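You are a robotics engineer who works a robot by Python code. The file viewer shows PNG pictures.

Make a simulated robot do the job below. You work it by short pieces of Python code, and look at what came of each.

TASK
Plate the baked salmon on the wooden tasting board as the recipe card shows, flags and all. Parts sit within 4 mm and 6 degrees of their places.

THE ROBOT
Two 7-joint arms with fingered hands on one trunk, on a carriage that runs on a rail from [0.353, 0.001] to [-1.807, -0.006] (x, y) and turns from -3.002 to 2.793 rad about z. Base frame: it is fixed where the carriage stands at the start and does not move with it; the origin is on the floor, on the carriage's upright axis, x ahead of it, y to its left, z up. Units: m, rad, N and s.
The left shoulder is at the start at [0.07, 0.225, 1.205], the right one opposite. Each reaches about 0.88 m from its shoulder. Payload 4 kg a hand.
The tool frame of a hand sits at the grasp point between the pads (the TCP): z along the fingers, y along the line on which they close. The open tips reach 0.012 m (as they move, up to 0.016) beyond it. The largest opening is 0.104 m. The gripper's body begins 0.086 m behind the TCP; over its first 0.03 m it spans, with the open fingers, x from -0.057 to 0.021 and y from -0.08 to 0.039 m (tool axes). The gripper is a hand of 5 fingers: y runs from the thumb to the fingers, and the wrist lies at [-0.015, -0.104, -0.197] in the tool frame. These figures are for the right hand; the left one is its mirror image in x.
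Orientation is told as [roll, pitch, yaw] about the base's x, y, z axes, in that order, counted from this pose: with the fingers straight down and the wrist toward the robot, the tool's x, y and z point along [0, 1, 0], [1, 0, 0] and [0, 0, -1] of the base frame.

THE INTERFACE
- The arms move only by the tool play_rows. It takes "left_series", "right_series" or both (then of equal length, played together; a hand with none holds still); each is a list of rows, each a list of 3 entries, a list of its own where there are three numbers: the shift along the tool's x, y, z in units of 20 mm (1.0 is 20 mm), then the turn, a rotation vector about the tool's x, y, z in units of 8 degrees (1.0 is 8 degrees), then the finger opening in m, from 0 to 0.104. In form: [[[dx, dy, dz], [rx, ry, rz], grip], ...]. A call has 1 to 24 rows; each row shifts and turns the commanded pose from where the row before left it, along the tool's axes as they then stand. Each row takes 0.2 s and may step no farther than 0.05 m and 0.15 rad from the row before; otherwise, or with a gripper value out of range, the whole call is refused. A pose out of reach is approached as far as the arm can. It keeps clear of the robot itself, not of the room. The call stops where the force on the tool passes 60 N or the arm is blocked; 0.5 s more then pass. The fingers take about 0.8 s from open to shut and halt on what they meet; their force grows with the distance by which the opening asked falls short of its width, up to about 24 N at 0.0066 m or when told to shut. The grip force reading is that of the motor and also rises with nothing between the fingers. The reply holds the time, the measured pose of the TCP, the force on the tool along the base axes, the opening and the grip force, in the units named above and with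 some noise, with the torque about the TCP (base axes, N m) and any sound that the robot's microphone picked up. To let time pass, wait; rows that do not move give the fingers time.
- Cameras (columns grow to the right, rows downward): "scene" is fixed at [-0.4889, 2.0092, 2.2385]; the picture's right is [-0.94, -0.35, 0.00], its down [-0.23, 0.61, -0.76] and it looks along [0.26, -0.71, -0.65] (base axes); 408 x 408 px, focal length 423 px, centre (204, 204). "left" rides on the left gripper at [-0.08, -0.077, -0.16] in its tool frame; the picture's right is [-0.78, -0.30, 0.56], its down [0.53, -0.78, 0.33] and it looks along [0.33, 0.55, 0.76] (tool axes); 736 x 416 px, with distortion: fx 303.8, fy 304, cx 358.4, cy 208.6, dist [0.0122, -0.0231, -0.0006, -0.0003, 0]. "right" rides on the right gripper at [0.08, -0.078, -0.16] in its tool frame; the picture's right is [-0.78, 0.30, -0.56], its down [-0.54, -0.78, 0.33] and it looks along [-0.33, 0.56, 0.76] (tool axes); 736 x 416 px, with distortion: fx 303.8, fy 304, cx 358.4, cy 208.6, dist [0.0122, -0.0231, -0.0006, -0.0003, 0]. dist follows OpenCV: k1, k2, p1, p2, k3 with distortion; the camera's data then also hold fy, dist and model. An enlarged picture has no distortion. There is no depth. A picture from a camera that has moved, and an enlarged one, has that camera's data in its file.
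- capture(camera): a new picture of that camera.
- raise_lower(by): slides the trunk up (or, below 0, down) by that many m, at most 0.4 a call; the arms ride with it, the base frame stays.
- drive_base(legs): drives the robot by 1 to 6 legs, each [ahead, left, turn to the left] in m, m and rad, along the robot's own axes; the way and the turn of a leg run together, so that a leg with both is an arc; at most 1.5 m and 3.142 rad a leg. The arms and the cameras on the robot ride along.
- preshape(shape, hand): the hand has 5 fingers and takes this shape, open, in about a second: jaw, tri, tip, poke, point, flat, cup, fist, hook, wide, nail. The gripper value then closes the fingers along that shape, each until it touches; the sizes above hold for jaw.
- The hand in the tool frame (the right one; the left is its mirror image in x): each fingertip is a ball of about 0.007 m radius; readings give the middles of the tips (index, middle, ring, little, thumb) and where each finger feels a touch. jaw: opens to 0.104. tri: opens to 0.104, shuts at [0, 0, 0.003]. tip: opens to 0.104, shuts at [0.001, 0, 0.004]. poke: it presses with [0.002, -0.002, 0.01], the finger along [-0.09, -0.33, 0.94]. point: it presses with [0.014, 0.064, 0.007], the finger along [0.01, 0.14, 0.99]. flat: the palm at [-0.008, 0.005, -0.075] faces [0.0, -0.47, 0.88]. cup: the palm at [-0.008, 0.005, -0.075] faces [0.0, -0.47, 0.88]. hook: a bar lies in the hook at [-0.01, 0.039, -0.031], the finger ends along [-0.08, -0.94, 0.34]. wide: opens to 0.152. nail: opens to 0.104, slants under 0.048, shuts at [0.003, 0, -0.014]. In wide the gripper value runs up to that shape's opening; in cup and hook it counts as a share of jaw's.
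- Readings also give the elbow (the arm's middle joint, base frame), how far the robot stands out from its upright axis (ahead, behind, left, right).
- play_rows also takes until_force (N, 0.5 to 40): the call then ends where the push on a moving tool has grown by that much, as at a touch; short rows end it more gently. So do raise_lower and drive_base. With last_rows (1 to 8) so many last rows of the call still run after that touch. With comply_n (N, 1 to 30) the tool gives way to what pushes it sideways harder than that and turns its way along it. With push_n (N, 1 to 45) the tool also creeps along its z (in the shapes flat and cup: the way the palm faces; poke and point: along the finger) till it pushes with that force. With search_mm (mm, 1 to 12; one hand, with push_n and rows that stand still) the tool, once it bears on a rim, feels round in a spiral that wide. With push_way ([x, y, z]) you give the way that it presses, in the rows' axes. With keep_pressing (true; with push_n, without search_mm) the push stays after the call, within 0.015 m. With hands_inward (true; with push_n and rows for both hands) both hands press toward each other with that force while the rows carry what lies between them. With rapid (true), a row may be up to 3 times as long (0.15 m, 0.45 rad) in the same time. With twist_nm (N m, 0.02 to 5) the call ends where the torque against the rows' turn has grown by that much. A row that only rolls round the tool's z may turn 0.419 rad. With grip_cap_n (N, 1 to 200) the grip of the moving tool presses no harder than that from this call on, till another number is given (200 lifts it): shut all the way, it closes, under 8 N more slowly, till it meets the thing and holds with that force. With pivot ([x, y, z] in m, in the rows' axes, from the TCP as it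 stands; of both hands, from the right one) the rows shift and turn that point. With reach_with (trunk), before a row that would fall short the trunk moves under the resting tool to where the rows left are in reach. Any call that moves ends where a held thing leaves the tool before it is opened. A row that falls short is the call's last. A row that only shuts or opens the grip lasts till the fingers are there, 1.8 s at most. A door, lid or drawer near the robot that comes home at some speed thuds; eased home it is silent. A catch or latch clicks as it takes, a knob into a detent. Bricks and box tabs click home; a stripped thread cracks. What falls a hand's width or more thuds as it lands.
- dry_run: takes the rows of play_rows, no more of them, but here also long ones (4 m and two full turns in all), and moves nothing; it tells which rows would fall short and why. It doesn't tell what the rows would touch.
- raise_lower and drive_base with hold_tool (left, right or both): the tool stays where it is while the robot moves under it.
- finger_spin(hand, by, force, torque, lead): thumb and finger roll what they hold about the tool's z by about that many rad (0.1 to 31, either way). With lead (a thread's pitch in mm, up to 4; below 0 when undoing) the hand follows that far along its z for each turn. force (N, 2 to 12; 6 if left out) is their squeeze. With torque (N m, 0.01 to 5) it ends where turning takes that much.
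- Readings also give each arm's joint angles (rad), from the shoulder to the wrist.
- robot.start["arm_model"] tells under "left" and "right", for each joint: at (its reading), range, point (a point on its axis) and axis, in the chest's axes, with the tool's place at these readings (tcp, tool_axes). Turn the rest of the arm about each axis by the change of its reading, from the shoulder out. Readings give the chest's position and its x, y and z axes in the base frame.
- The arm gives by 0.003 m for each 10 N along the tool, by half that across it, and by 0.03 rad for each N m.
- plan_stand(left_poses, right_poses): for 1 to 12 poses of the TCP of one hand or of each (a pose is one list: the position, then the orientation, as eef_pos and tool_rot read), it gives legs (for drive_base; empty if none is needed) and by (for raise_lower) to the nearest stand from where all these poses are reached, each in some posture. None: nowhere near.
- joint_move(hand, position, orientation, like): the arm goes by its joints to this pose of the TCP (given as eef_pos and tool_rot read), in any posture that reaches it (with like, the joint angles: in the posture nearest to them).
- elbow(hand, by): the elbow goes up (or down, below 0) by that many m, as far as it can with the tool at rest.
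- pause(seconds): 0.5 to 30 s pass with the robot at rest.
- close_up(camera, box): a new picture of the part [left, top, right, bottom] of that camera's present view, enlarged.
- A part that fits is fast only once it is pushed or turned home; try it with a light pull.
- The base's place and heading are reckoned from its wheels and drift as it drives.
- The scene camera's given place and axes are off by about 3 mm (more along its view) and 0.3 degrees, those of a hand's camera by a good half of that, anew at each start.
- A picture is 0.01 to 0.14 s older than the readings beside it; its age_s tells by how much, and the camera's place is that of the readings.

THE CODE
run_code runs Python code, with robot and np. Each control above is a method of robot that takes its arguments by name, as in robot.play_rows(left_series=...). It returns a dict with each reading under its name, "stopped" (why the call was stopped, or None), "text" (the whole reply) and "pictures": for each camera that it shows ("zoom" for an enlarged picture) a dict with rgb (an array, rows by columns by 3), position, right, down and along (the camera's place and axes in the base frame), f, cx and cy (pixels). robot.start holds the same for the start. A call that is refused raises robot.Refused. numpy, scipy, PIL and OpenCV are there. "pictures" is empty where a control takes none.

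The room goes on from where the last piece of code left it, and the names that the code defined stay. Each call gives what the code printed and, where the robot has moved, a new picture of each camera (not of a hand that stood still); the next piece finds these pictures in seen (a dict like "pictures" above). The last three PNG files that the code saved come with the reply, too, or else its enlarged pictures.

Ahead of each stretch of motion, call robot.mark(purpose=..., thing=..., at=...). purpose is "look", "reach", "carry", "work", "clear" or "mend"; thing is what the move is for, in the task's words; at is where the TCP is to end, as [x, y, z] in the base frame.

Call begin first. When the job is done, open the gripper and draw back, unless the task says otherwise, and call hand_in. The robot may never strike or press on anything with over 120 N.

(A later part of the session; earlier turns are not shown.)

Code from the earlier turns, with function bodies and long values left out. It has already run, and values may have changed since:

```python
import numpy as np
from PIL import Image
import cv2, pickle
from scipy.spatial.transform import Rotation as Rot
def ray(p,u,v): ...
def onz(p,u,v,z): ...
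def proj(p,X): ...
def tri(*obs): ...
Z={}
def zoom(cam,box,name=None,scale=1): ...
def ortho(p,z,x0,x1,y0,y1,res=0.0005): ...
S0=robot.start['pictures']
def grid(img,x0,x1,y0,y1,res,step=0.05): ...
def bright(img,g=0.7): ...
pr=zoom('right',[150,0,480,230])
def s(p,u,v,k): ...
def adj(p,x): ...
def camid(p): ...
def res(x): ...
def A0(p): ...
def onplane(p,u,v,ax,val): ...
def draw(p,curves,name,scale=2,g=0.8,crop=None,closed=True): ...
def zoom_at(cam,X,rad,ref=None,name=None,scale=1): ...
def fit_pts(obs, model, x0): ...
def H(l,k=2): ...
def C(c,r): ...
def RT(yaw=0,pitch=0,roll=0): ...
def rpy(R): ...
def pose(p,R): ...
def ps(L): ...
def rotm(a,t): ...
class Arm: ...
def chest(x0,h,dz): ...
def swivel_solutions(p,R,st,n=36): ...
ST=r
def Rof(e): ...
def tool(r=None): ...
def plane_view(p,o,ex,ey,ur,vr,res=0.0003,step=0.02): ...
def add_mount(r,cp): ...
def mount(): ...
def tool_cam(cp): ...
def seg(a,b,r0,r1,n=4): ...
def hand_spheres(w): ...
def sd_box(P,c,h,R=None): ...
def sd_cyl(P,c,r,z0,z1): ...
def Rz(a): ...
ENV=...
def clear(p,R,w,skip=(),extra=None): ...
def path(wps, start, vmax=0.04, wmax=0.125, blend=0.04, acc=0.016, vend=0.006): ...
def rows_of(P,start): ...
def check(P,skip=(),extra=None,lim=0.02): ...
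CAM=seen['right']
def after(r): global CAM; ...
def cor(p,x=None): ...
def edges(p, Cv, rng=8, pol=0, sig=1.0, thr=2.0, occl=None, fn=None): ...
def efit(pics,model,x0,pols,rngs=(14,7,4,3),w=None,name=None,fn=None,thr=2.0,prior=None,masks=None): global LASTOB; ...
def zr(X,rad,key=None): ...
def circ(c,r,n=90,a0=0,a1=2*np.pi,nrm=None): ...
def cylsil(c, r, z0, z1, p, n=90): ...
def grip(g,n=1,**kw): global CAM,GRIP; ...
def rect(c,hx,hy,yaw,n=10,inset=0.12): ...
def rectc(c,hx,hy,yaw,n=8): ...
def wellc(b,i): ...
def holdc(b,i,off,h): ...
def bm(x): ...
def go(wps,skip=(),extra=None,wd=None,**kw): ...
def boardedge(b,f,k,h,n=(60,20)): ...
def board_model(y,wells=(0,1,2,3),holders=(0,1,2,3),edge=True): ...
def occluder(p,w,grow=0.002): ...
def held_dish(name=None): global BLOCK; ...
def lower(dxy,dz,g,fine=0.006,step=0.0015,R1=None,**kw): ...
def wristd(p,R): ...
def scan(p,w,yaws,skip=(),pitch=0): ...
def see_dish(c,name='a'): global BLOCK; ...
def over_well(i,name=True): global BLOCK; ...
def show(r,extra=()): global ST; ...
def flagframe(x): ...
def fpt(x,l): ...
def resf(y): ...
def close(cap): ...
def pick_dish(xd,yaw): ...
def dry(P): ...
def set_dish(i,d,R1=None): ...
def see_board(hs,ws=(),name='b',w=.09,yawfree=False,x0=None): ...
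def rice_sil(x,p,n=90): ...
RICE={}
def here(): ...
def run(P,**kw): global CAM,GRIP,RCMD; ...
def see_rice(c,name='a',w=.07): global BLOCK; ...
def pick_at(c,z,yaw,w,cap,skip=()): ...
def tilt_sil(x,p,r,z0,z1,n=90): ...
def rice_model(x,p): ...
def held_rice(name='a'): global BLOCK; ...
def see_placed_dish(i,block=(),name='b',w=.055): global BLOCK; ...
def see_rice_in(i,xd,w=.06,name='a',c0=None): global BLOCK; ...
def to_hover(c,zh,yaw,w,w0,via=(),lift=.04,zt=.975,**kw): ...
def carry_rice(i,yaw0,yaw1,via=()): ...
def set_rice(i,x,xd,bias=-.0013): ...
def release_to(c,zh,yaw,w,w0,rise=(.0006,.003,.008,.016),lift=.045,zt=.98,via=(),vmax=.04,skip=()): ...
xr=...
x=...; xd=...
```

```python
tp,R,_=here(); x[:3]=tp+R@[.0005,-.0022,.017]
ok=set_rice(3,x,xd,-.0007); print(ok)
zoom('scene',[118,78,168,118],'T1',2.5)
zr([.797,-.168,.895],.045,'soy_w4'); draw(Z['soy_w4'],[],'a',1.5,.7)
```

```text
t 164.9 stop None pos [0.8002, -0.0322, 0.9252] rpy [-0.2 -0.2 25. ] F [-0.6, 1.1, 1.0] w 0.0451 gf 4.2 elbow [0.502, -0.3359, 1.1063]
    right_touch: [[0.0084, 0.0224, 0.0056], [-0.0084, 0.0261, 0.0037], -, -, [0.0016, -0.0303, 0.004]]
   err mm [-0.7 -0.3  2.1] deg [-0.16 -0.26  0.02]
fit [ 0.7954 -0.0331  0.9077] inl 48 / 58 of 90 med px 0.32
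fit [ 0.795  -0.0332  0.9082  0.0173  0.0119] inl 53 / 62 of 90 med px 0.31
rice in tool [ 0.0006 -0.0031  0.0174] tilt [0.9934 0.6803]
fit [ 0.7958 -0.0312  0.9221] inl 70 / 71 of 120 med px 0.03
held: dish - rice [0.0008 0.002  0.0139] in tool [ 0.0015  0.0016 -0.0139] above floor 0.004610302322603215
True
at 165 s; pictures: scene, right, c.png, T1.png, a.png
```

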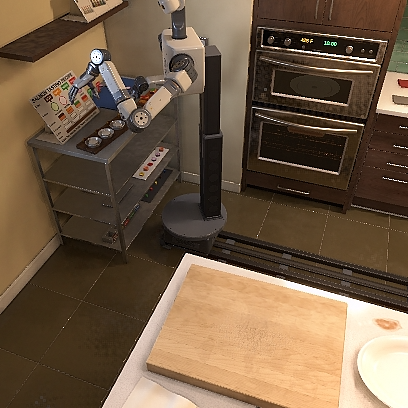

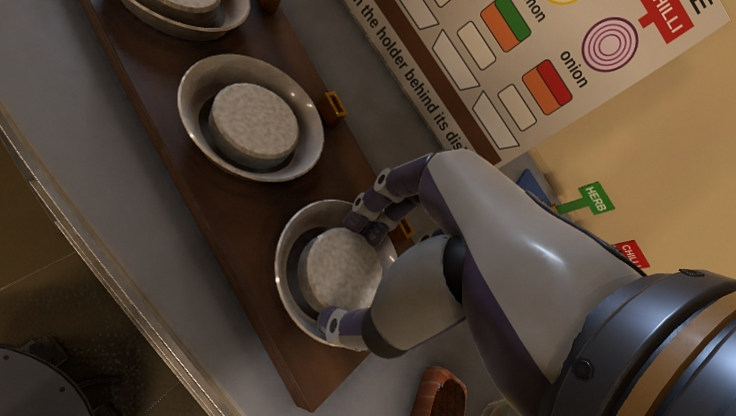

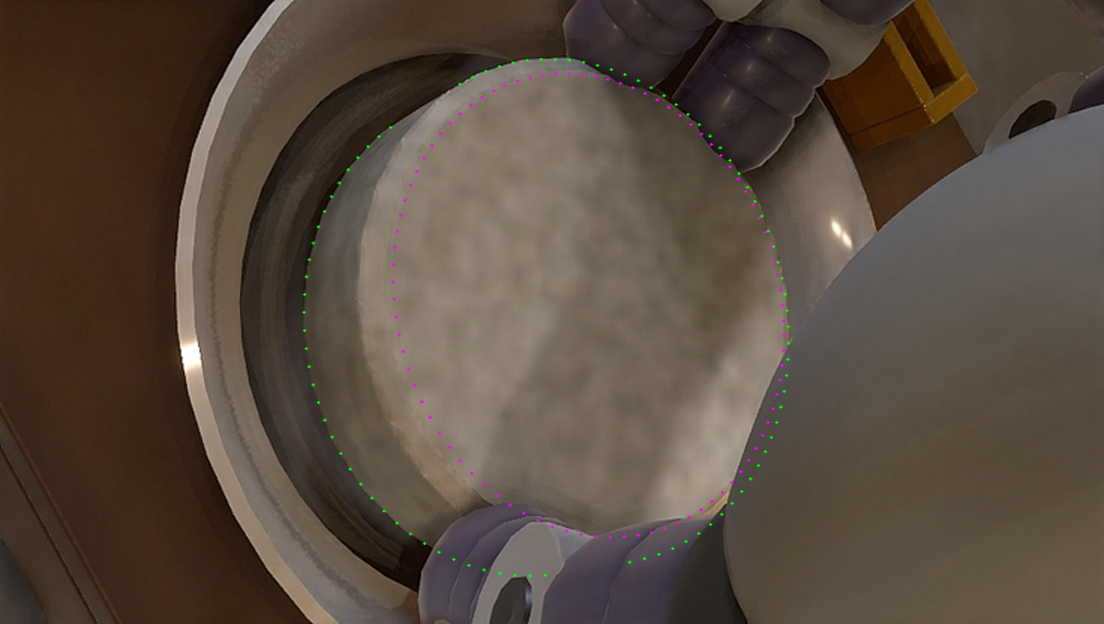

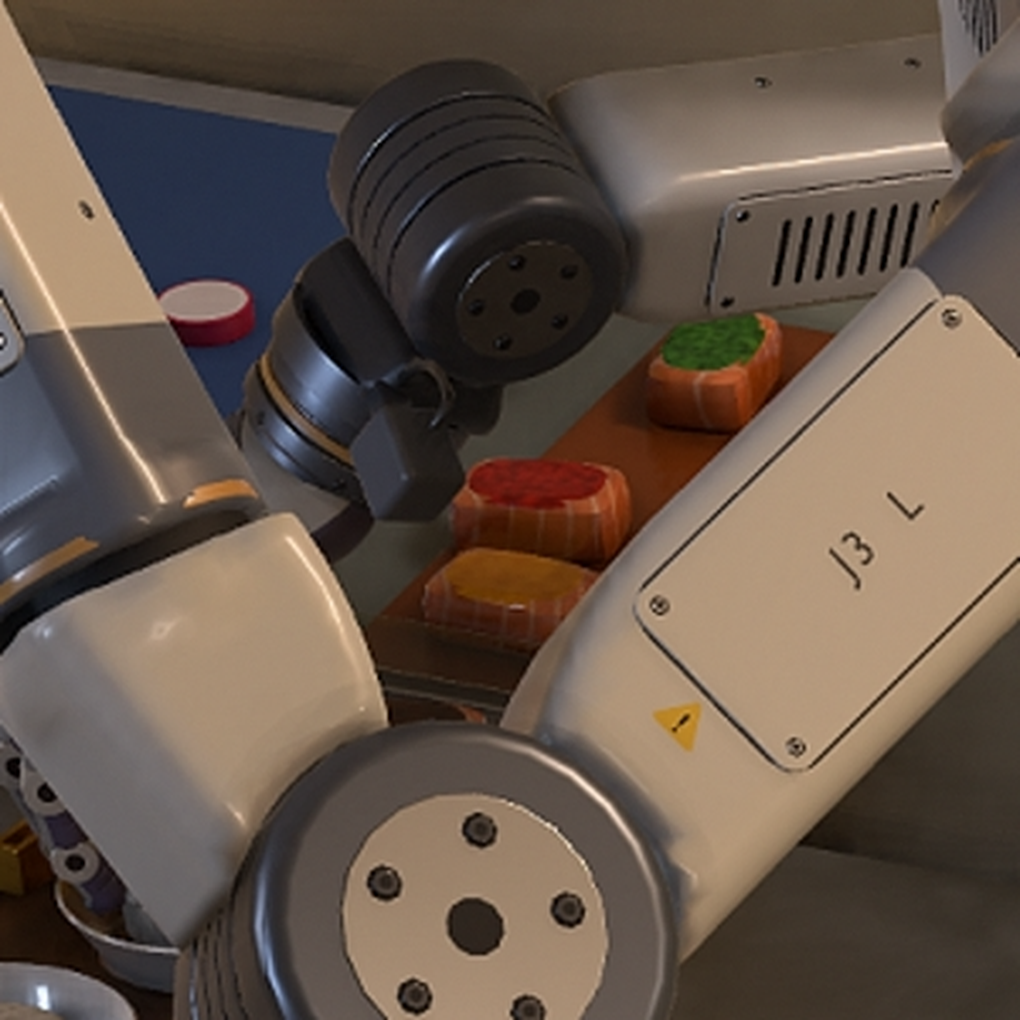

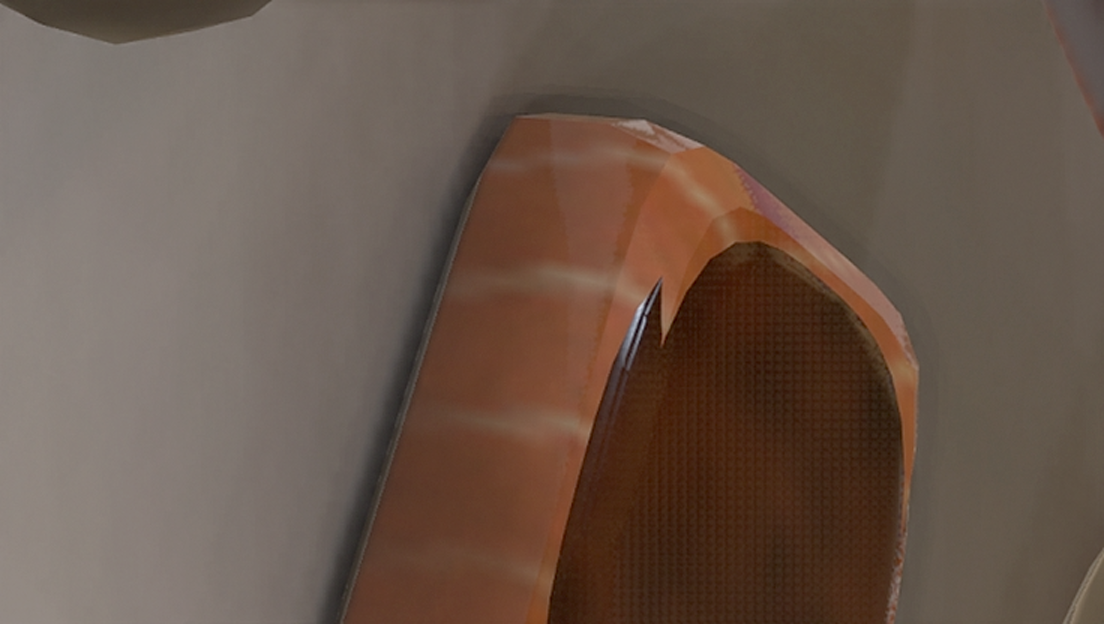

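```python
def sup(a,b,n,m=96):
    t=np.linspace(0,2*np.pi,2000,endpoint=False); c,s_=np.cos(t),np.sin(t)
    r=(np.abs(c)**n+np.abs(s_)**n)**(-1/n); P=np.c_[r*c,r*s_]
    k=np.linspace(0,2000,m,endpoint=False).astype(int); P=P[k]
    N=np.c_[np.sign(P[:,0])*np.abs(P[:,0])**(n-1)/a,np.sign(P[:,1])*np.abs(P[:,1])**(n-1)/b]; N/=np.linalg.norm(N,axis=1)[:,None]
    return P*[a,b],N
SH=np.array([.025,.018,.018,.022,.004,5.5])  # a,b,side height,top height,chamfer,exponent
def sal_rings(sh):
    P,N=sup(sh[0],sh[1],sh[5]); return P,N,P*[(sh[0]-sh[4])/sh[0],(sh[1]-sh[4])/sh[1]]
def sal_R(x): return (Rot.from_rotvec([-x[5],x[4],0]).as_matrix() if len(x)>4 else np.eye(3))@Rz(np.degrees(x[3]))
def sal_sil(x,p,sh=None,sel=None):
    sh=SH if sh is None else sh; P,N,T=sal_rings(sh); Rr=sal_R(x); o=Rr.T@(p['position']-np.array(x[:3]))
    if sel is None:
        v=((o[:2]-P)*N).sum(1); ch=v*(sh[3]-sh[2])+(o[2]-sh[2])*((P-T)*N).sum(1)
        sel=np.where(v>0,0,np.where(ch>0,1,2))
    L=np.where((sel==2)[:,None],np.c_[T,np.full(len(P),sh[3])],np.c_[P,np.where(sel==0,0.0005,sh[2])])
    return np.array(x[:3])+L@Rr.T
def sal_top(x,sh=None):
    sh=SH if sh is None else sh; P,N,T=sal_rings(sh); return np.array(x[:3])+np.c_[T,np.full(len(P),sh[3])]@sal_R(x).T
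BLOCK=[]; p=Z['SS']
x=efit(p,lambda y:[sal_sil([y[0],y[1],.8825,y[2]],p,np.r_[y[3],y[4],SH[2:]])],[.80,-.168,.2,.025,.018],[0],rngs=(30,20,12,7,4))
xs=np.r_[x[:2],.8825,x[2]]; SH[:2]=x[3:]; print(np.degrees(xs[3])); draw(p,[sal_sil(xs,p),sal_top(xs)],'a',1.5)
draw(Z['soy_w4'],[sal_sil(xs,Z['soy_w4']),sal_top(xs)],'b',1.5)
ENV['soyS']=('box',(xs[0],xs[1],.894),(.025,.018,.0115),Rz(np.degrees(xs[3])))
for yaw in(102,-78,12):
    p0,Rr,_=here()
    P=go([(p0+[0,0,.045],Rr,.058),([xs[0],xs[1],.975],RT(yaw),.052),([xs[0],xs[1],.935],RT(yaw),.052)]); dry(P)
```

```text
fit [ 0.8051 -0.1698  0.2532  0.026   0.0171] inl 68 / 90 of 96 med px 0.35
14.506221775288944
16 rows; near: {'board': (17, 0), 'W4': (1, 0), 'tray': (6, 15)}
every row is in reach | wrist 0.285..0.415
20 rows; near: {'board': (17, 0), 'W4': (1, 0), 'tray': (4, 19)}
every row is in reach | wrist 0.276..0.351
9 rows; near: {'board': (17, 0), 'W4': (1, 0), 'soyS': (19, 8)}
every row is in reach | wrist 0.274..0.312
at 165 s; pictures: scene, a.png, b.png
```

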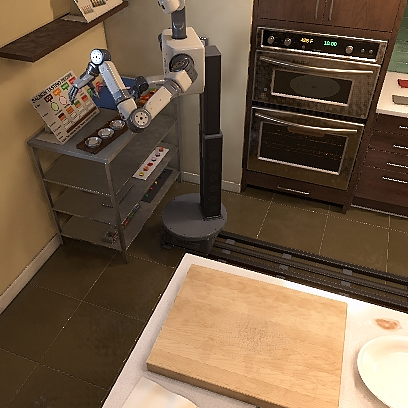

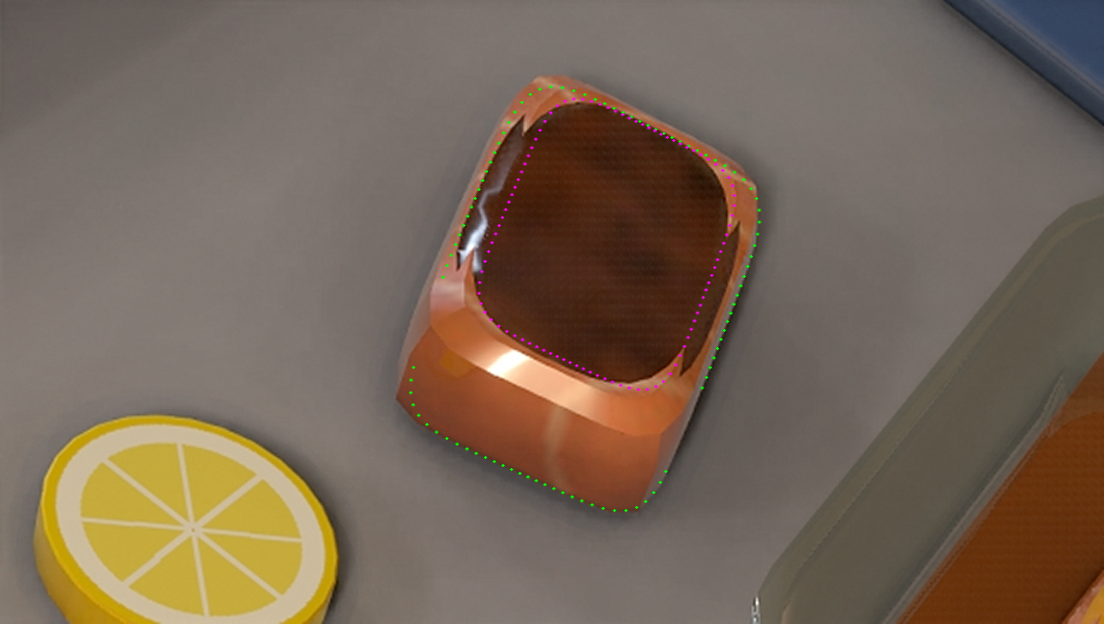

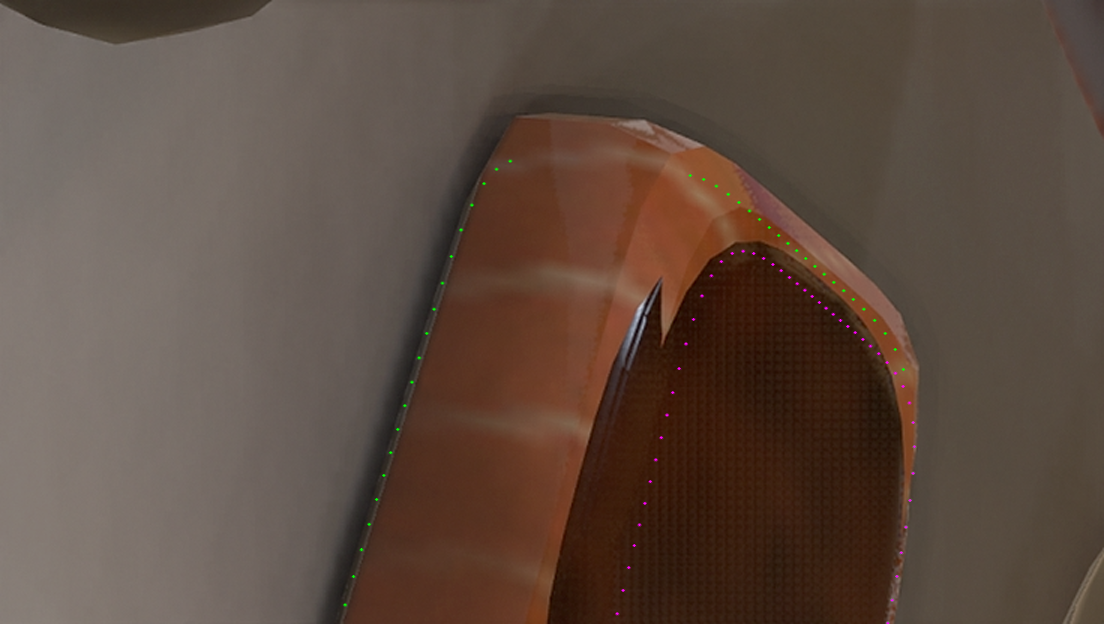

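```python
robot.mark(purpose='reach',thing='soy salmon',at=[.806,-.17,.897])
r=release_to([.806,-.169],.945,103,.046,.058,zt=.975)
p=zr([.806,-.17,.893],.04,'soy_h'); BLOCK=[]
x=efit(p,lambda y:[sal_sil([y[0],y[1],.8825,y[2]],p,np.r_[y[3],y[4],SH[2:]])],[.806,-.17,.23,.027,.0175],[0],rngs=(30,20,12,7,4),w=.046)
xs=np.r_[x[:2],.8825,x[2]]; print(np.degrees(xs[3])); draw(p,[sal_sil(xs,p,np.r_[x[3:],SH[2:]]),sal_top(xs,np.r_[x[3:],SH[2:]])],'a',1.5)
Z['full_soy']=CAM; draw(zr([.79,-.22,.90],.075,'tray_soy'),[],'b',1.5,.6)
```

```text
20 rows; near: {'board': (9, 0), 'h4': (19, 0), 'W4': (-7, 0), 'tray': (17, 19)}
every row is in reach | wrist 0.285..0.410
t 170.7 stop None pos [0.8077, -0.17, 0.945] rpy [  0.2  -0.2 103. ] F [0.1, -0.3, -0.3] w 0.0463 gf 0.0 elbow [0.6166, -0.4527, 1.262]
   err mm [1.4 0.1 0.4] deg [0.06 0.33 0.08]
fit [ 0.8041 -0.1689  0.2457  0.0259  0.0172] inl 68 / 82 of 96 med px 0.32
14.078262267083858
at 171 s; pictures: scene, right, a.png, b.png
```

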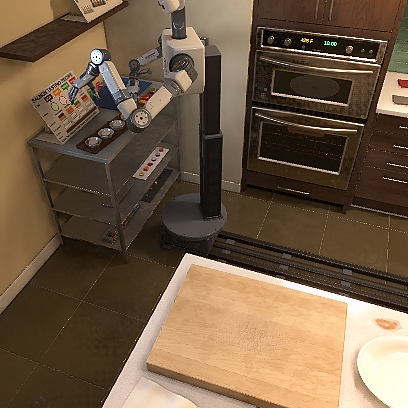

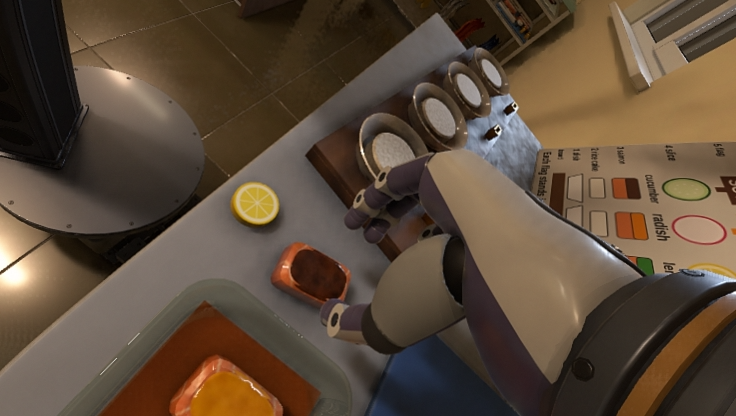

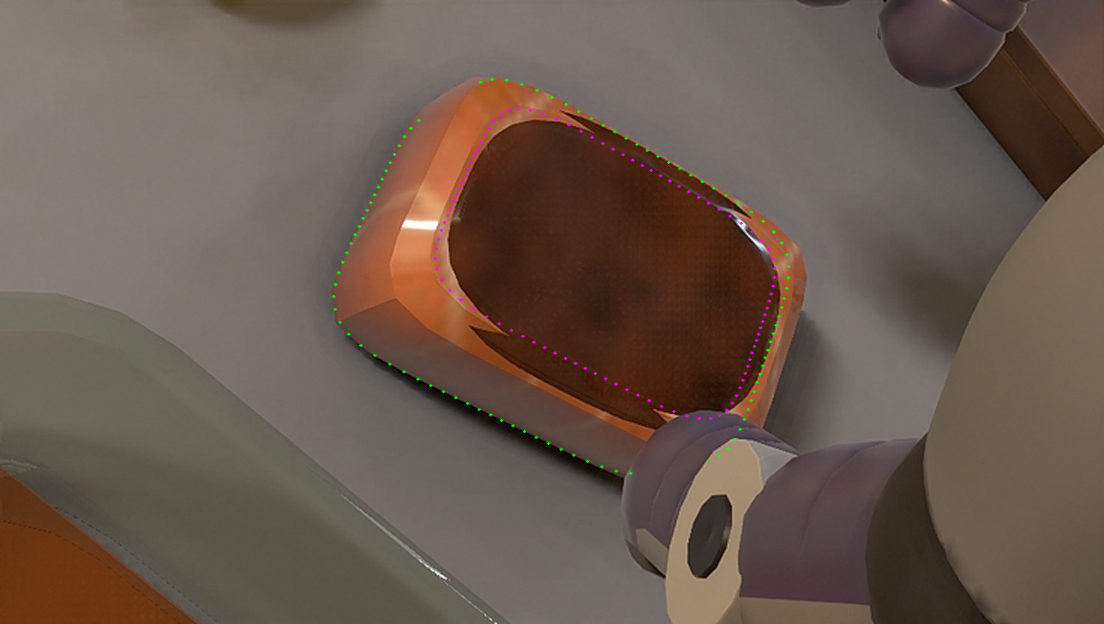

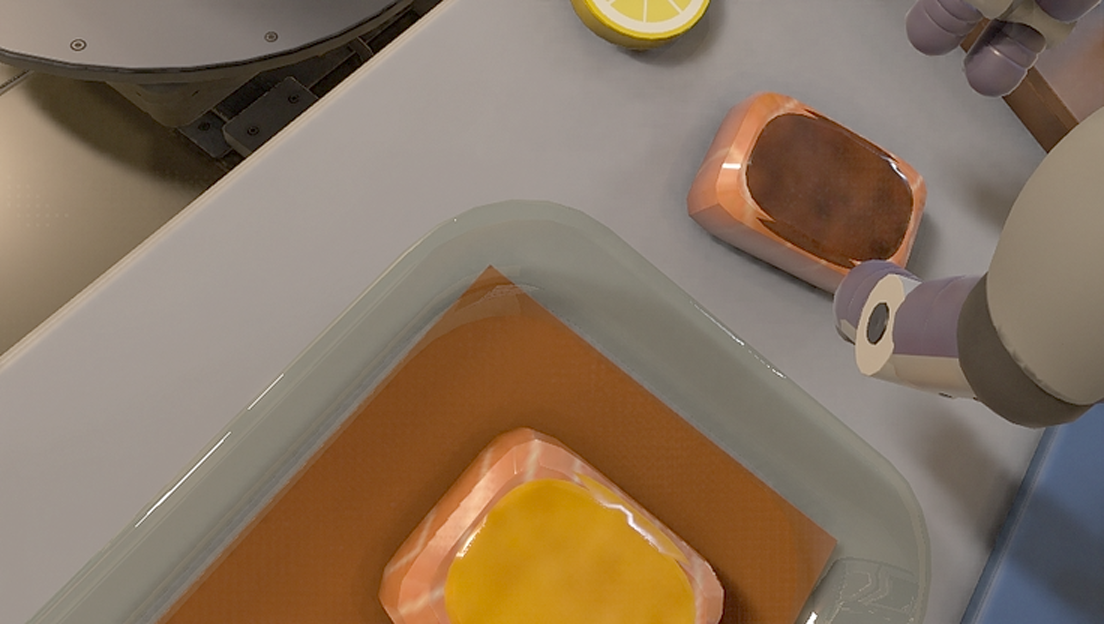

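```python
red=lambda im:255*(im[...,0]+4)/(im.sum(2)+12)
p=Z['soy_h']
def mod(y): return [sal_sil([y[0],y[1],.8825,y[2]],p,np.r_[y[3],y[4],SH[2:5],y[5]])]
x=efit(p,mod,[.8053,-.1687,.2457,.027,.0172,6],[1],rngs=(12,7,4),w=.046,fn=red,thr=.7,prior=[.002,.002,.05,.002,.002,1]); 
SH[:2]=x[3:5]; SH[5]=x[5]; xs=np.r_[x[:2],.8825,x[2]]; print(np.degrees(xs[3]))
Image.fromarray(np.concatenate([draw(p,[sal_sil(xs,p),sal_top(xs)],None,1.5),draw(Z['SS'],[sal_sil(xs,Z['SS']),sal_top(xs)],None,1.5)],0)).save('a.png')
T=Z['tray_soy']
for z in(.90,.905,.91,.915,.92):
    far0=S0['right']['position']; f=lambda P_:far0+(np.array(P_)-far0)*(z-far0[2])/(.895-far0[2])
    print(z,'left',onz(T,740/1.5,338/1.5,z)[:2],'start',f([.82,-.211,.895])[:2],'far',onz(T,929/1.5,580/1.5,z)[:2],'start',f([.891,-.25,.895])[:2],'near',onz(T,250/1.5,403/1.5,z)[:2])
print('liner corners',onz(T,491/1.5,265/1.5,.889),onz(T,836/1.5,540/1.5,.889))
for z in (.886,.889,.892):
    far0=S0['right']['position']; f=lambda P_:far0+(np.array(P_)-far0)*(z-far0[2])/(.895-far0[2]); print(z,onz(T,836/1.5,540/1.5,z)[:2],f([.853,-.227,.895])[:2])
zr([.736,-.153,.89],.025,'lem_s');
```

```text
fit [ 0.8056 -0.1687  0.2457  0.0275  0.0175  5.5263] inl 80 / 87 of 96 med px 0.24
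14.07962103147838
0.9 left [ 0.8088 -0.2081] start [ 0.8157 -0.2116] far [ 0.8788 -0.2219] start [ 0.8859 -0.2502] near [ 0.7443 -0.2667]
0.905 left [ 0.8074 -0.2094] start [ 0.8115 -0.2123] far [ 0.8756 -0.2228] start [ 0.8809 -0.2504] near [ 0.7444 -0.2665]
0.91 left [ 0.8059 -0.2107] start [ 0.8072 -0.2129] far [ 0.8724 -0.2238] start [ 0.8758 -0.2506] near [ 0.7445 -0.2664]
0.915 left [ 0.8044 -0.2121] start [ 0.803  -0.2135] far [ 0.8693 -0.2248] start [ 0.8708 -0.2508] near [ 0.7446 -0.2663]
0.92 left [ 0.8029 -0.2134] start [ 0.7987 -0.2142] far [ 0.8661 -0.2258] start [ 0.8657 -0.251 ] near [ 0.7447 -0.2662]
liner corners [ 0.7584 -0.2259  0.889 ] [ 0.8589 -0.2255  0.889 ]
0.886 [ 0.8604 -0.225 ] [ 0.8613 -0.2262]
0.889 [ 0.8589 -0.2255] [ 0.8586 -0.2265]
0.892 [ 0.8574 -0.226 ] [ 0.8558 -0.2267]
at 171 s; pictures: a.png
```

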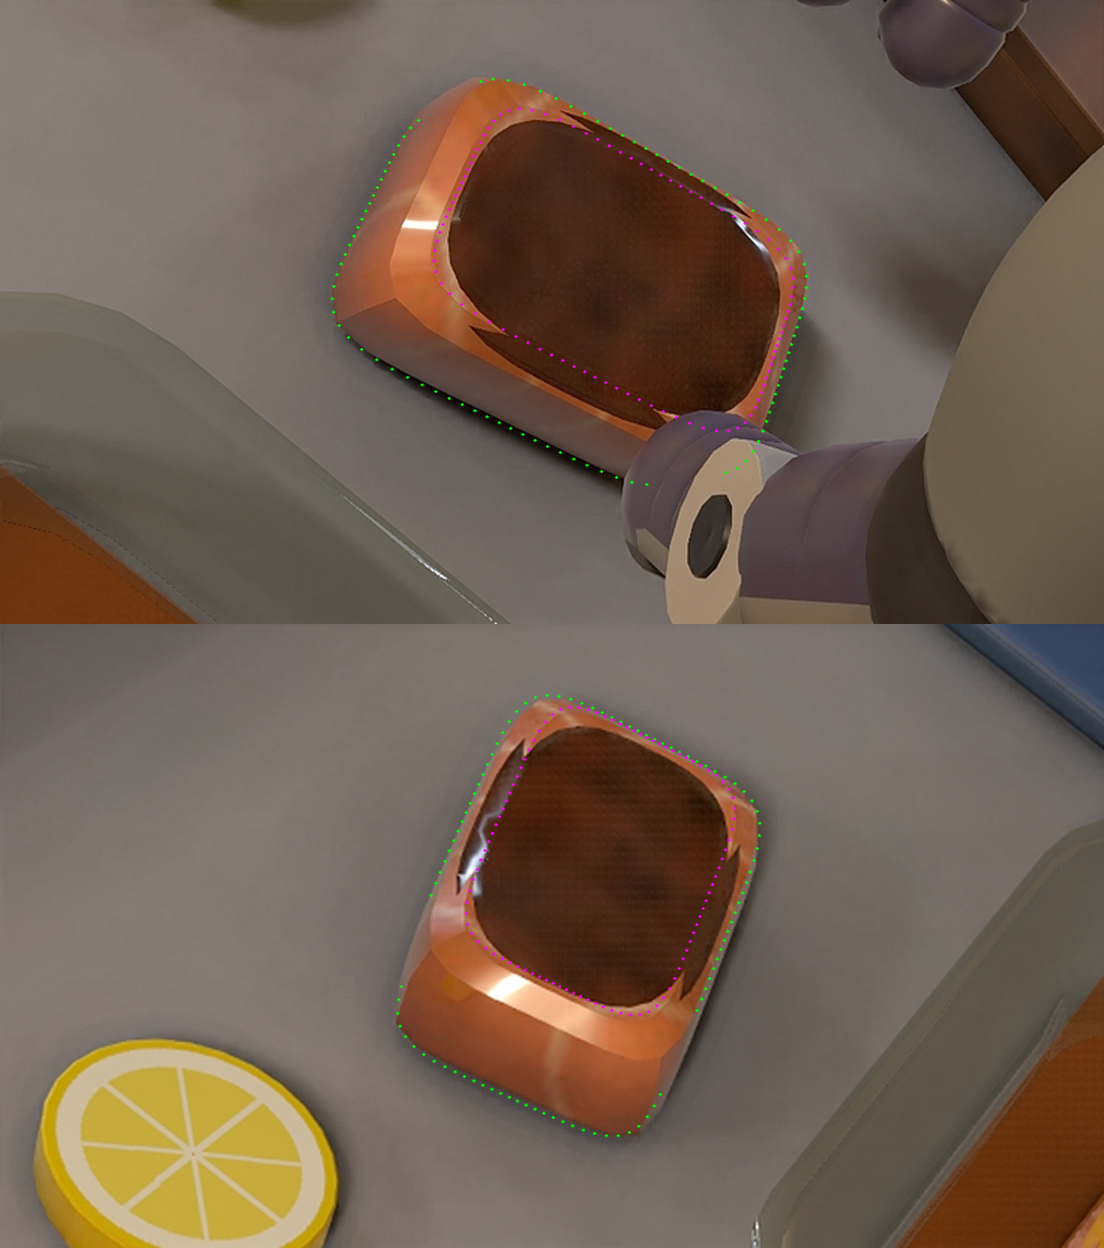

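```python
def in_tool_plane(p,u,v,xt):
    tp,R=tool_cam(p); o,d=ray(p,u,v); o=R.T@(o-tp); d=R.T@d; return o+d*(xt-o[0])/d[0]
for nm,uv,xt in [('disc',(710,536),.0085),('disc edge',(688,615),.0085),('ball',(690,495),0)]: print(nm,in_tool_plane(Z['soy_h'],uv[0]/1.5,uv[1]/1.5,xt))
print(ST['right_fingertips'])
tp,R=tool_cam(CAM)
Image.fromarray(plane_view(zr(tp+[0,0,.02],.07),tp+.0085*R[:,0],R[:,1],R[:,2],(-.08,.07),(-.1,.03),res=.0002,step=.01)).save('a.png')
```

```text
disc [ 0.0085 -0.0394 -0.019 ]
disc edge [ 0.0085 -0.0461 -0.0199]
ball [ 0.     -0.0303  0.0049]
[[0.0092, 0.0307, 0.0035], [-0.0088, 0.0301, 0.0048], [-0.0248, -0.0074, -0.0551], [-0.0369, -0.0081, -0.062], [-0.0001, -0.0317, 0.0028]]
at 171 s; pictures: a.png
```

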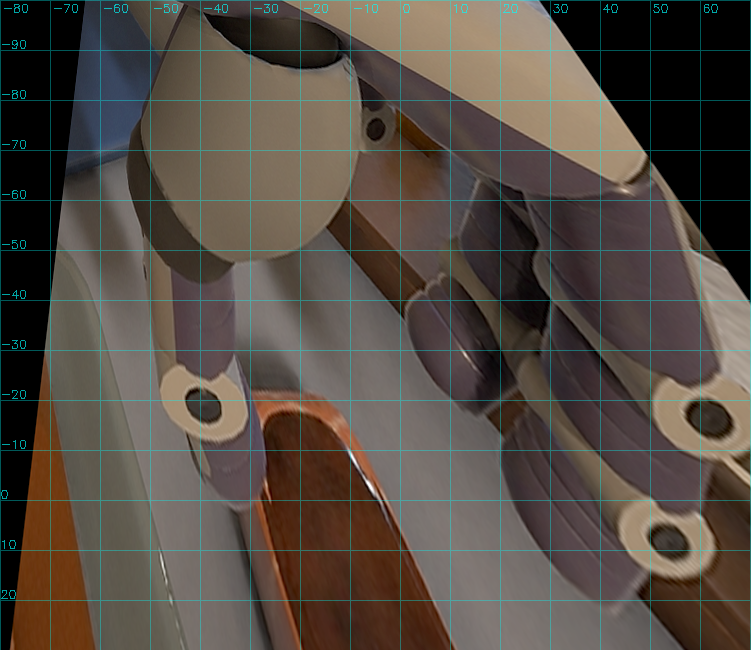

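```python
pf=zoom('right',[330,150,450,260],'fing46',1.5)
Image.fromarray(bright(cv2.resize(pf['rgb'],None,fx=2,fy=2,interpolation=cv2.INTER_CUBIC),.55)).save('a.png')
Image.fromarray(bright(cv2.resize(zr([.805,-.262,.90],.045,'hon_s')['rgb'],None,fx=1.5,fy=1.5,interpolation=cv2.INTER_CUBIC),.8)).save('b.png')
a=(0.72,0.92,-0.54,-0.18)
Image.fromarray(grid(bright(ortho(pr,0.911,*a,res=0.0003)),*a,0.0003,0.02)).save('c.png')
```

```text
at 171 s; pictures: a.png, b.png, c.png
```

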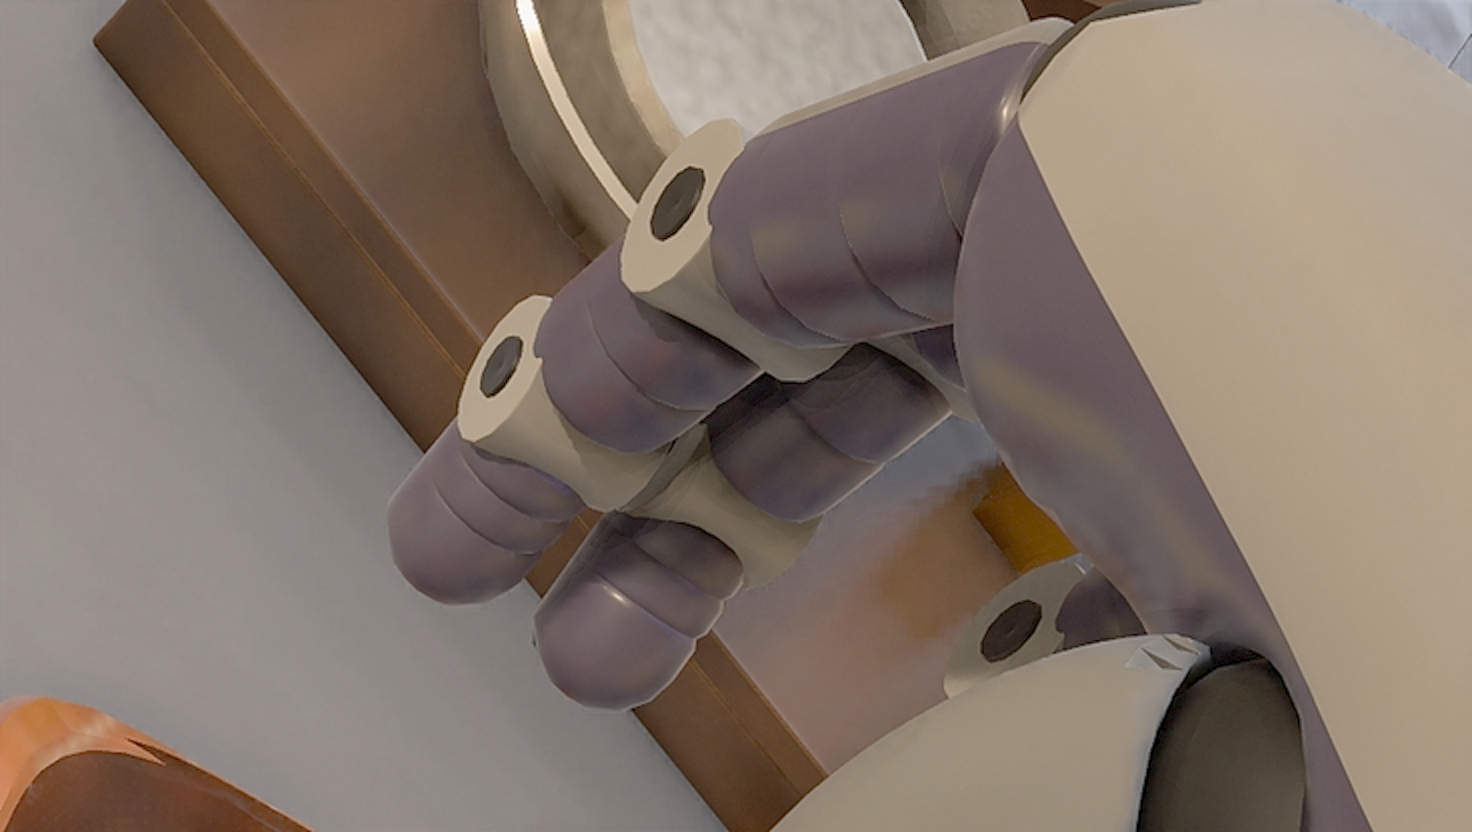

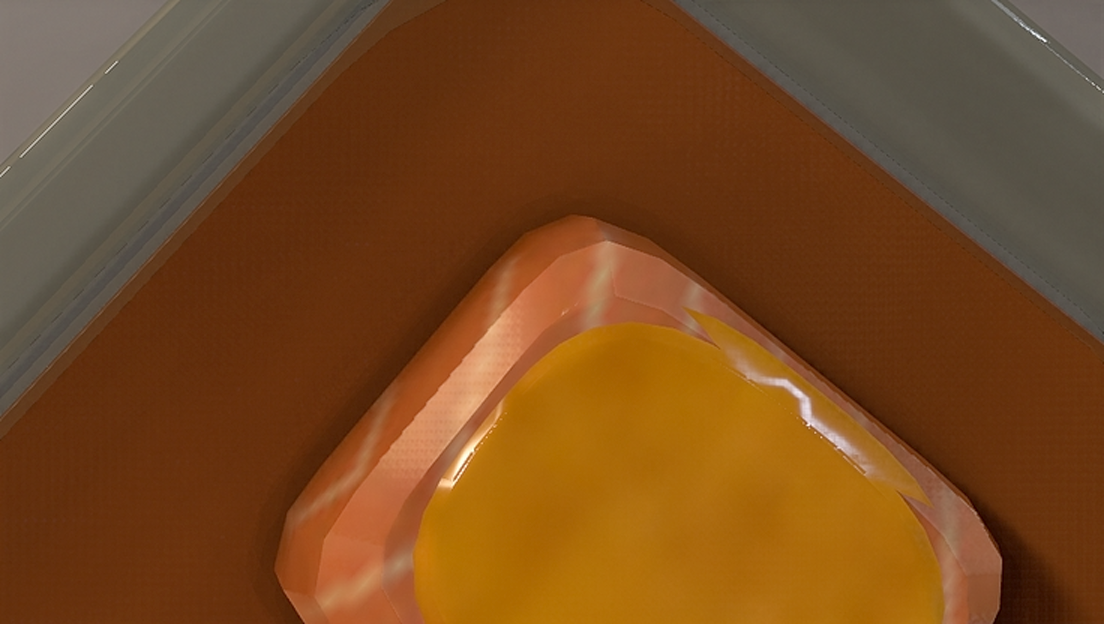

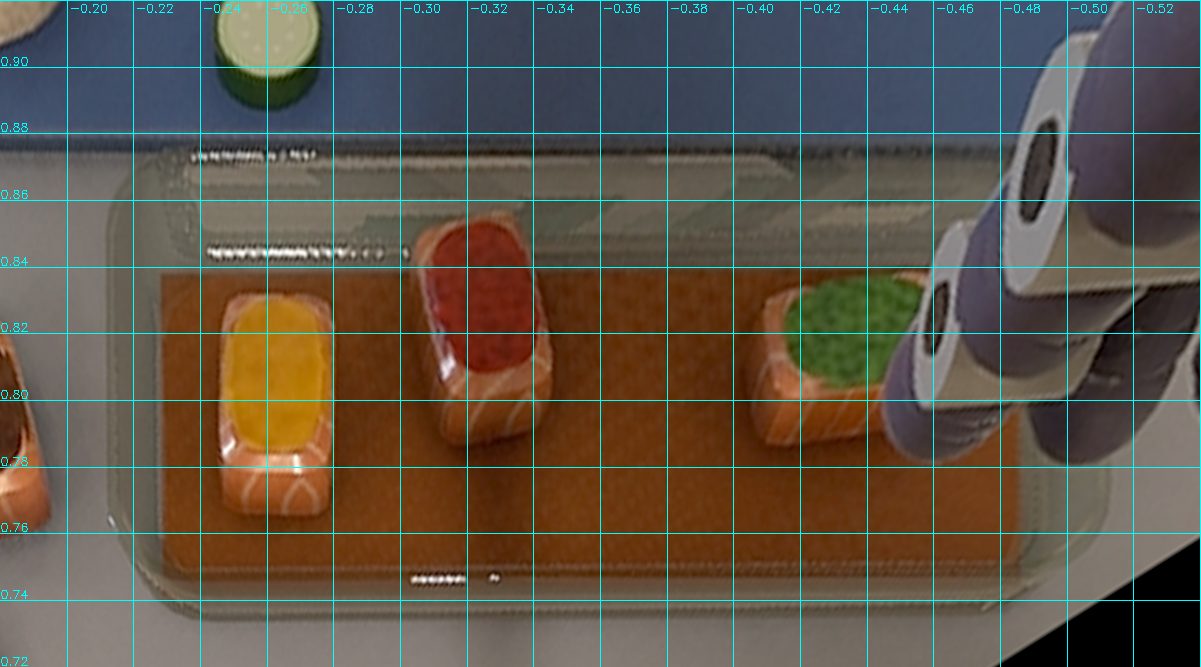

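```python
for nm,uv,xt in [('iDIP',(502,366),.0170),('iPIP',(678,202),.0175),('itip',(465,530),.009),('mtip',(615,635),-.009),('mDIP mid',(722,520),-.0095),('iDIP mid',(570,450),.009),('ring DIP',(1012,630),-.019)]: print(nm,in_tool_plane(pf,uv[0]/2,uv[1]/2,xt))
for w,pp,d,pi in [(.104,Z['full_d3'],(367,186),(388,174))]:
    print(w,in_tool_plane(pp,*d,.017),in_tool_plane(pp,*pi,.0175),in_tool_plane(pp,325,348,.0085))
```

```text
iDIP [ 0.017   0.0382 -0.0118]
iPIP [ 0.0175  0.0444 -0.0345]
itip [0.009  0.0307 0.0013]
mtip [-0.009   0.0303  0.0014]
mDIP mid [-0.0095  0.0396 -0.0101]
iDIP mid [ 0.009   0.0336 -0.0135]
ring DIP [-0.019   0.023  -0.0411]
0.104 [ 0.017   0.0466 -0.0167] [ 0.0175  0.0433 -0.0404] [ 0.0085 -0.0531 -0.0191]
at 171 s; pictures: none, as the robot has not moved
```

```python
def hand_spheres(w):
    h=w/2+.007; I=lambda a,b:np.interp(w,[0,.046,.104],[a[0],a[1],b])
    it=(.009,h,.0035); iD=(.009,I((.019,.0365),.052),I((-.008,-.0125),-.016)); iP=(.009,I((.033,.043),.046),I((-.028,-.036),-.04)); iM=(.008,.028,-.078)
    mt=(-.009,h,.004); mD=(-.0095,I((.021,.041),.064),I((-.006,-.010),-.014)); mP=(-.011,I((.040,.054),.062),I((-.023,-.031),-.041)); mM=(-.013,.03,-.08)
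    tt=(0,-h-.0007,.0028); tI=(0,I((-.023,-.0394),-.054),I((-.015,-.019),-.019)); tM=(0,I((-.036,-.040),-.043),-.053)
    S=seg(it,iD,.0073,.0085)+seg(iD,iP,.0085,.009)+seg(iP,iM,.009,.011)+seg(mt,mD,.0073,.0085)+seg(mD,mP,.0085,.009)+seg(mP,mM,.009,.011)
    S+=seg(tt,tI,.0075,.0087,5)+seg(tI,tM,.0087,.011,5)+seg(tM,(0,-.03,-.09),.012,.016)
    S+=seg((-.030,.028,-.036),(-.027,0,-.036),.009,.009)+seg((-.049,.02,-.046),(-.042,0,-.046),.009,.009)+seg((-.049,.02,-.046),(-.047,.022,-.08),.009,.01)
    S+=[[x,y,z,.02] for x in(.002,-.018,-.038) for y,z in((.018,-.088),(-.015,-.105),(-.045,-.12))]
    S+=[[-.015,-.065,-.145,.038],[-.015,-.104,-.197,.06],[.085,-.085,-.17,.025]]
    return np.array(S)
del ENV['tray']
ENV['tr_near']=('box',(.7465,-.36,.91),(.002,.147,.008));ENV['tr_far']=('box',(.8655,-.36,.91),(.002,.147,.008))
ENV['tr_left']=('box',(.806,-.215,.91),(.06,.002,.008));ENV['tr_right']=('box',(.806,-.504,.91),(.06,.002,.008));ENV['liner']=('box',(.806,-.36,.885),(.055,.14,.004))
SAL=dict(soy=np.array([.8056,-.1686,.8825,np.radians(14)]),honey=np.array([.808,-.263,.889,0]),chilli=np.array([.831,-.324,.889,np.radians(9)]),herb=np.array([.821,-.437,.889,np.radians(98)]))
del ENV['soyS']
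def env_sal(k):
    x=SAL[k]; ENV['S_'+k]=('box',(x[0],x[1],x[2]+.010),(.027,.017,.010),Rz(np.degrees(x[3])))
for k in SAL: env_sal(k)
def scan1(p,w,yaw,skip=()):
    m={}
    for dz in np.arange(0,.05,.004):
        for k,d in clear(np.array(p)+[0,0,dz],RT(yaw),w,tuple(skip)+('table','mat','liner')).items(): m[k]=min(m.get(k,9),d)
    print(yaw,w,'wrist %.3f'%wristd(p,RT(yaw)),[(k,round(d*1000,1)) for k,d in sorted(m.items(),key=lambda a:a[1])[:4]])
scan1([.831,-.3255,.906],.044,99); scan1([.821,-.437,.906],.066,98,['S_chilli']); scan1([.808,-.265,.906],.046,-90,['S_chilli']);scan1([.8056,-.1686,.8995],.066,14)
robot.mark(purpose='reach',thing='chilli salmon',at=[.831,-.324,.906])
P=go([([.815,-.21,.96],RT(102),.046),([.829,-.305,.96],RT(99),.046),([.831,-.325,.948],RT(99),.046)])
def see_sal(x0,w,name='a',free_z=False,fn=None,pol=0,rngs=(24,14,8,4),thr=1.0):
    global BLOCK
    BLOCK=[]; p=zr(np.array(x0[:3])+[0,0,.01],.04)
    x=efit(p,lambda y:[sal_sil(y,p)],x0,[pol],rngs=rngs,w=w,fn=fn,thr=thr,prior=[.003,.003,.002 if free_z else .0001,.1])
    print('   yaw',np.degrees(x[3]).round(1))
    if name: draw(p,[sal_sil(x,p),sal_top(x)],name,1.5,.7)
    return x
if dry(P): r=run(P); xs=see_sal(SAL['chilli'],.046)
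```

```text
99 0.044 wrist 0.515 [('S_honey', np.float64(-0.4)), ('S_chilli', np.float64(3.2)), ('tr_far', np.float64(15.7)), ('S_herb', np.float64(38.3))]
98 0.066 wrist 0.577 [('S_herb', np.float64(5.7)), ('tr_right', np.float64(13.4)), ('tr_far', np.float64(19.7)), ('side', np.float64(32.1))]
-90 0.046 wrist 0.382 [('tr_left', np.float64(2.4)), ('S_honey', np.float64(4.2)), ('tr_near', np.float64(26.6)), ('S_soy', np.float64(36.0))]
14 0.066 wrist 0.342 [('S_soy', np.float64(5.7)), ('lem', np.float64(15.0)), ('tr_left', np.float64(16.3)), ('tr_far', np.float64(27.7))]
7 rows; near: {}
every row is in reach | wrist 0.414..0.492
t 172.4 stop None pos [0.831, -0.3259, 0.9467] rpy [ 0.2 -0.1 99.2] F [0.7, -0.9, -0.1] w 0.0463 gf 0.0 elbow [0.5536, -0.4482, 1.2326]
   err mm [ 0.6 -0.  -1.6] deg [0.12 0.3  0.2 ]
fit [ 0.8337 -0.324   0.8859  0.2245] inl 81 / 89 of 96 med px 0.20
   yaw 12.9
at 172 s; pictures: scene, right, a.png
```

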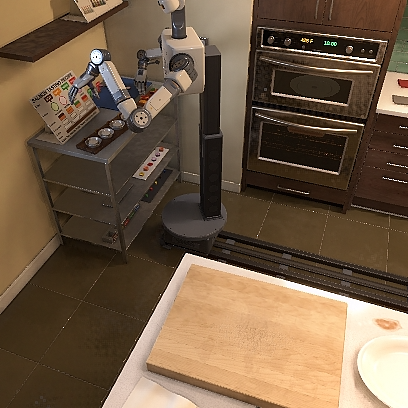

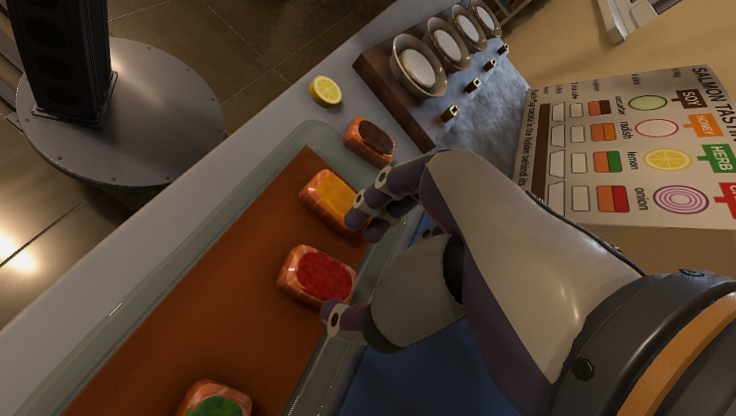

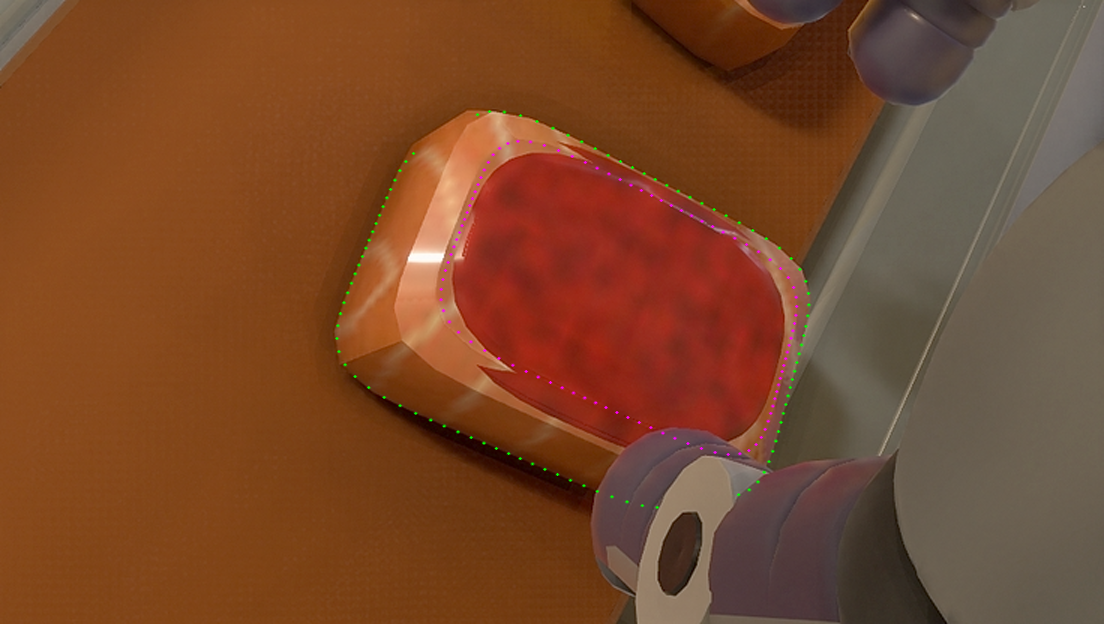

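```python
SH[:2]=[.027,.0171]; SH[5]=6
def see_sal(x0,w,name='a',free_z=False,fn=None,pol=0,rngs=(24,14,8,4),thr=1.0,pic=None):
    global BLOCK
    BLOCK=[]; p=pic or zr(np.array(x0[:3])+[0,0,.01],.04)
    f=(lambda y:y) if free_z else (lambda y:np.r_[y[:2],x0[2],y[2]])
    y=efit(p,lambda y:[sal_sil(f(y),p)],x0 if free_z else np.array(x0)[[0,1,3]],[pol],rngs=rngs,w=w,fn=fn,thr=thr); x=f(y)
    print('   yaw',np.degrees(x[3]).round(1))
    if name: draw(p,[sal_sil(x,p),sal_top(x)],name,1.5,.7)
    return x
see_sal(xs,.046,None,free_z=True,rngs=(8,4))
xs=see_sal(np.r_[.832,-.325,.8885,xs[3]],.046,'a',rngs=(14,8,4)); SAL['chilli']=xs
SAL['honey']=see_sal(np.r_[.808,-.263,.8885,0],.046,'b',rngs=(14,8,4))
SAL['herb']=see_sal(np.r_[.821,-.437,.8885,np.radians(98)],.046,'c')
def sal_dist(x,P):
    A,N,T=sal_rings(SH); pts=np.concatenate([np.c_[A*(1-t)+T*t,np.full(len(A),SH[2]*(1-t)+SH[3]*t)] for t in(0,.5,1)]+[np.c_[A,np.full(len(A),z)] for z in np.arange(0,.018,.002)])
    pts=x[:3]+pts@sal_R(x).T; return np.linalg.norm(P[:,None]-pts[None],axis=2).min(1)
for w,off,yaw in[(.044,-.001,103),(.042,-.001,103),(.042,-.002,103)]:
    R=RT(yaw); S=hand_spheres(w); out=[]
    for k in('honey','chilli'):
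        out.append(min((sal_dist(SAL[k],xs[:3]+[0,0,.018+dz]+off*R[:,1]+S[:,:3]@R.T)-S[:,3]).min() for dz in np.arange(0,.02,.002)))
    print(w,off,np.array(out)*1000)
```

```text
fit [ 0.8326 -0.3254  0.8892  0.2226] inl 80 / 85 of 96 med px 0.15
   yaw 12.8
fit [ 0.8328 -0.3251  0.2245] inl 80 / 85 of 96 med px 0.48
   yaw 12.9
fit [ 0.8092 -0.262  -0.0214] inl 53 / 62 of 96 med px 0.23
   yaw -1.2
fit [ 0.8231 -0.4365  1.7242] inl 37 / 46 of 96 med px 0.23
   yaw 98.8
0.044 -0.001 [3.3856 3.5946]
0.042 -0.001 [3.7554 2.5958]
0.042 -0.002 [4.393  1.5973]
at 172 s; pictures: a.png, b.png, c.png
```

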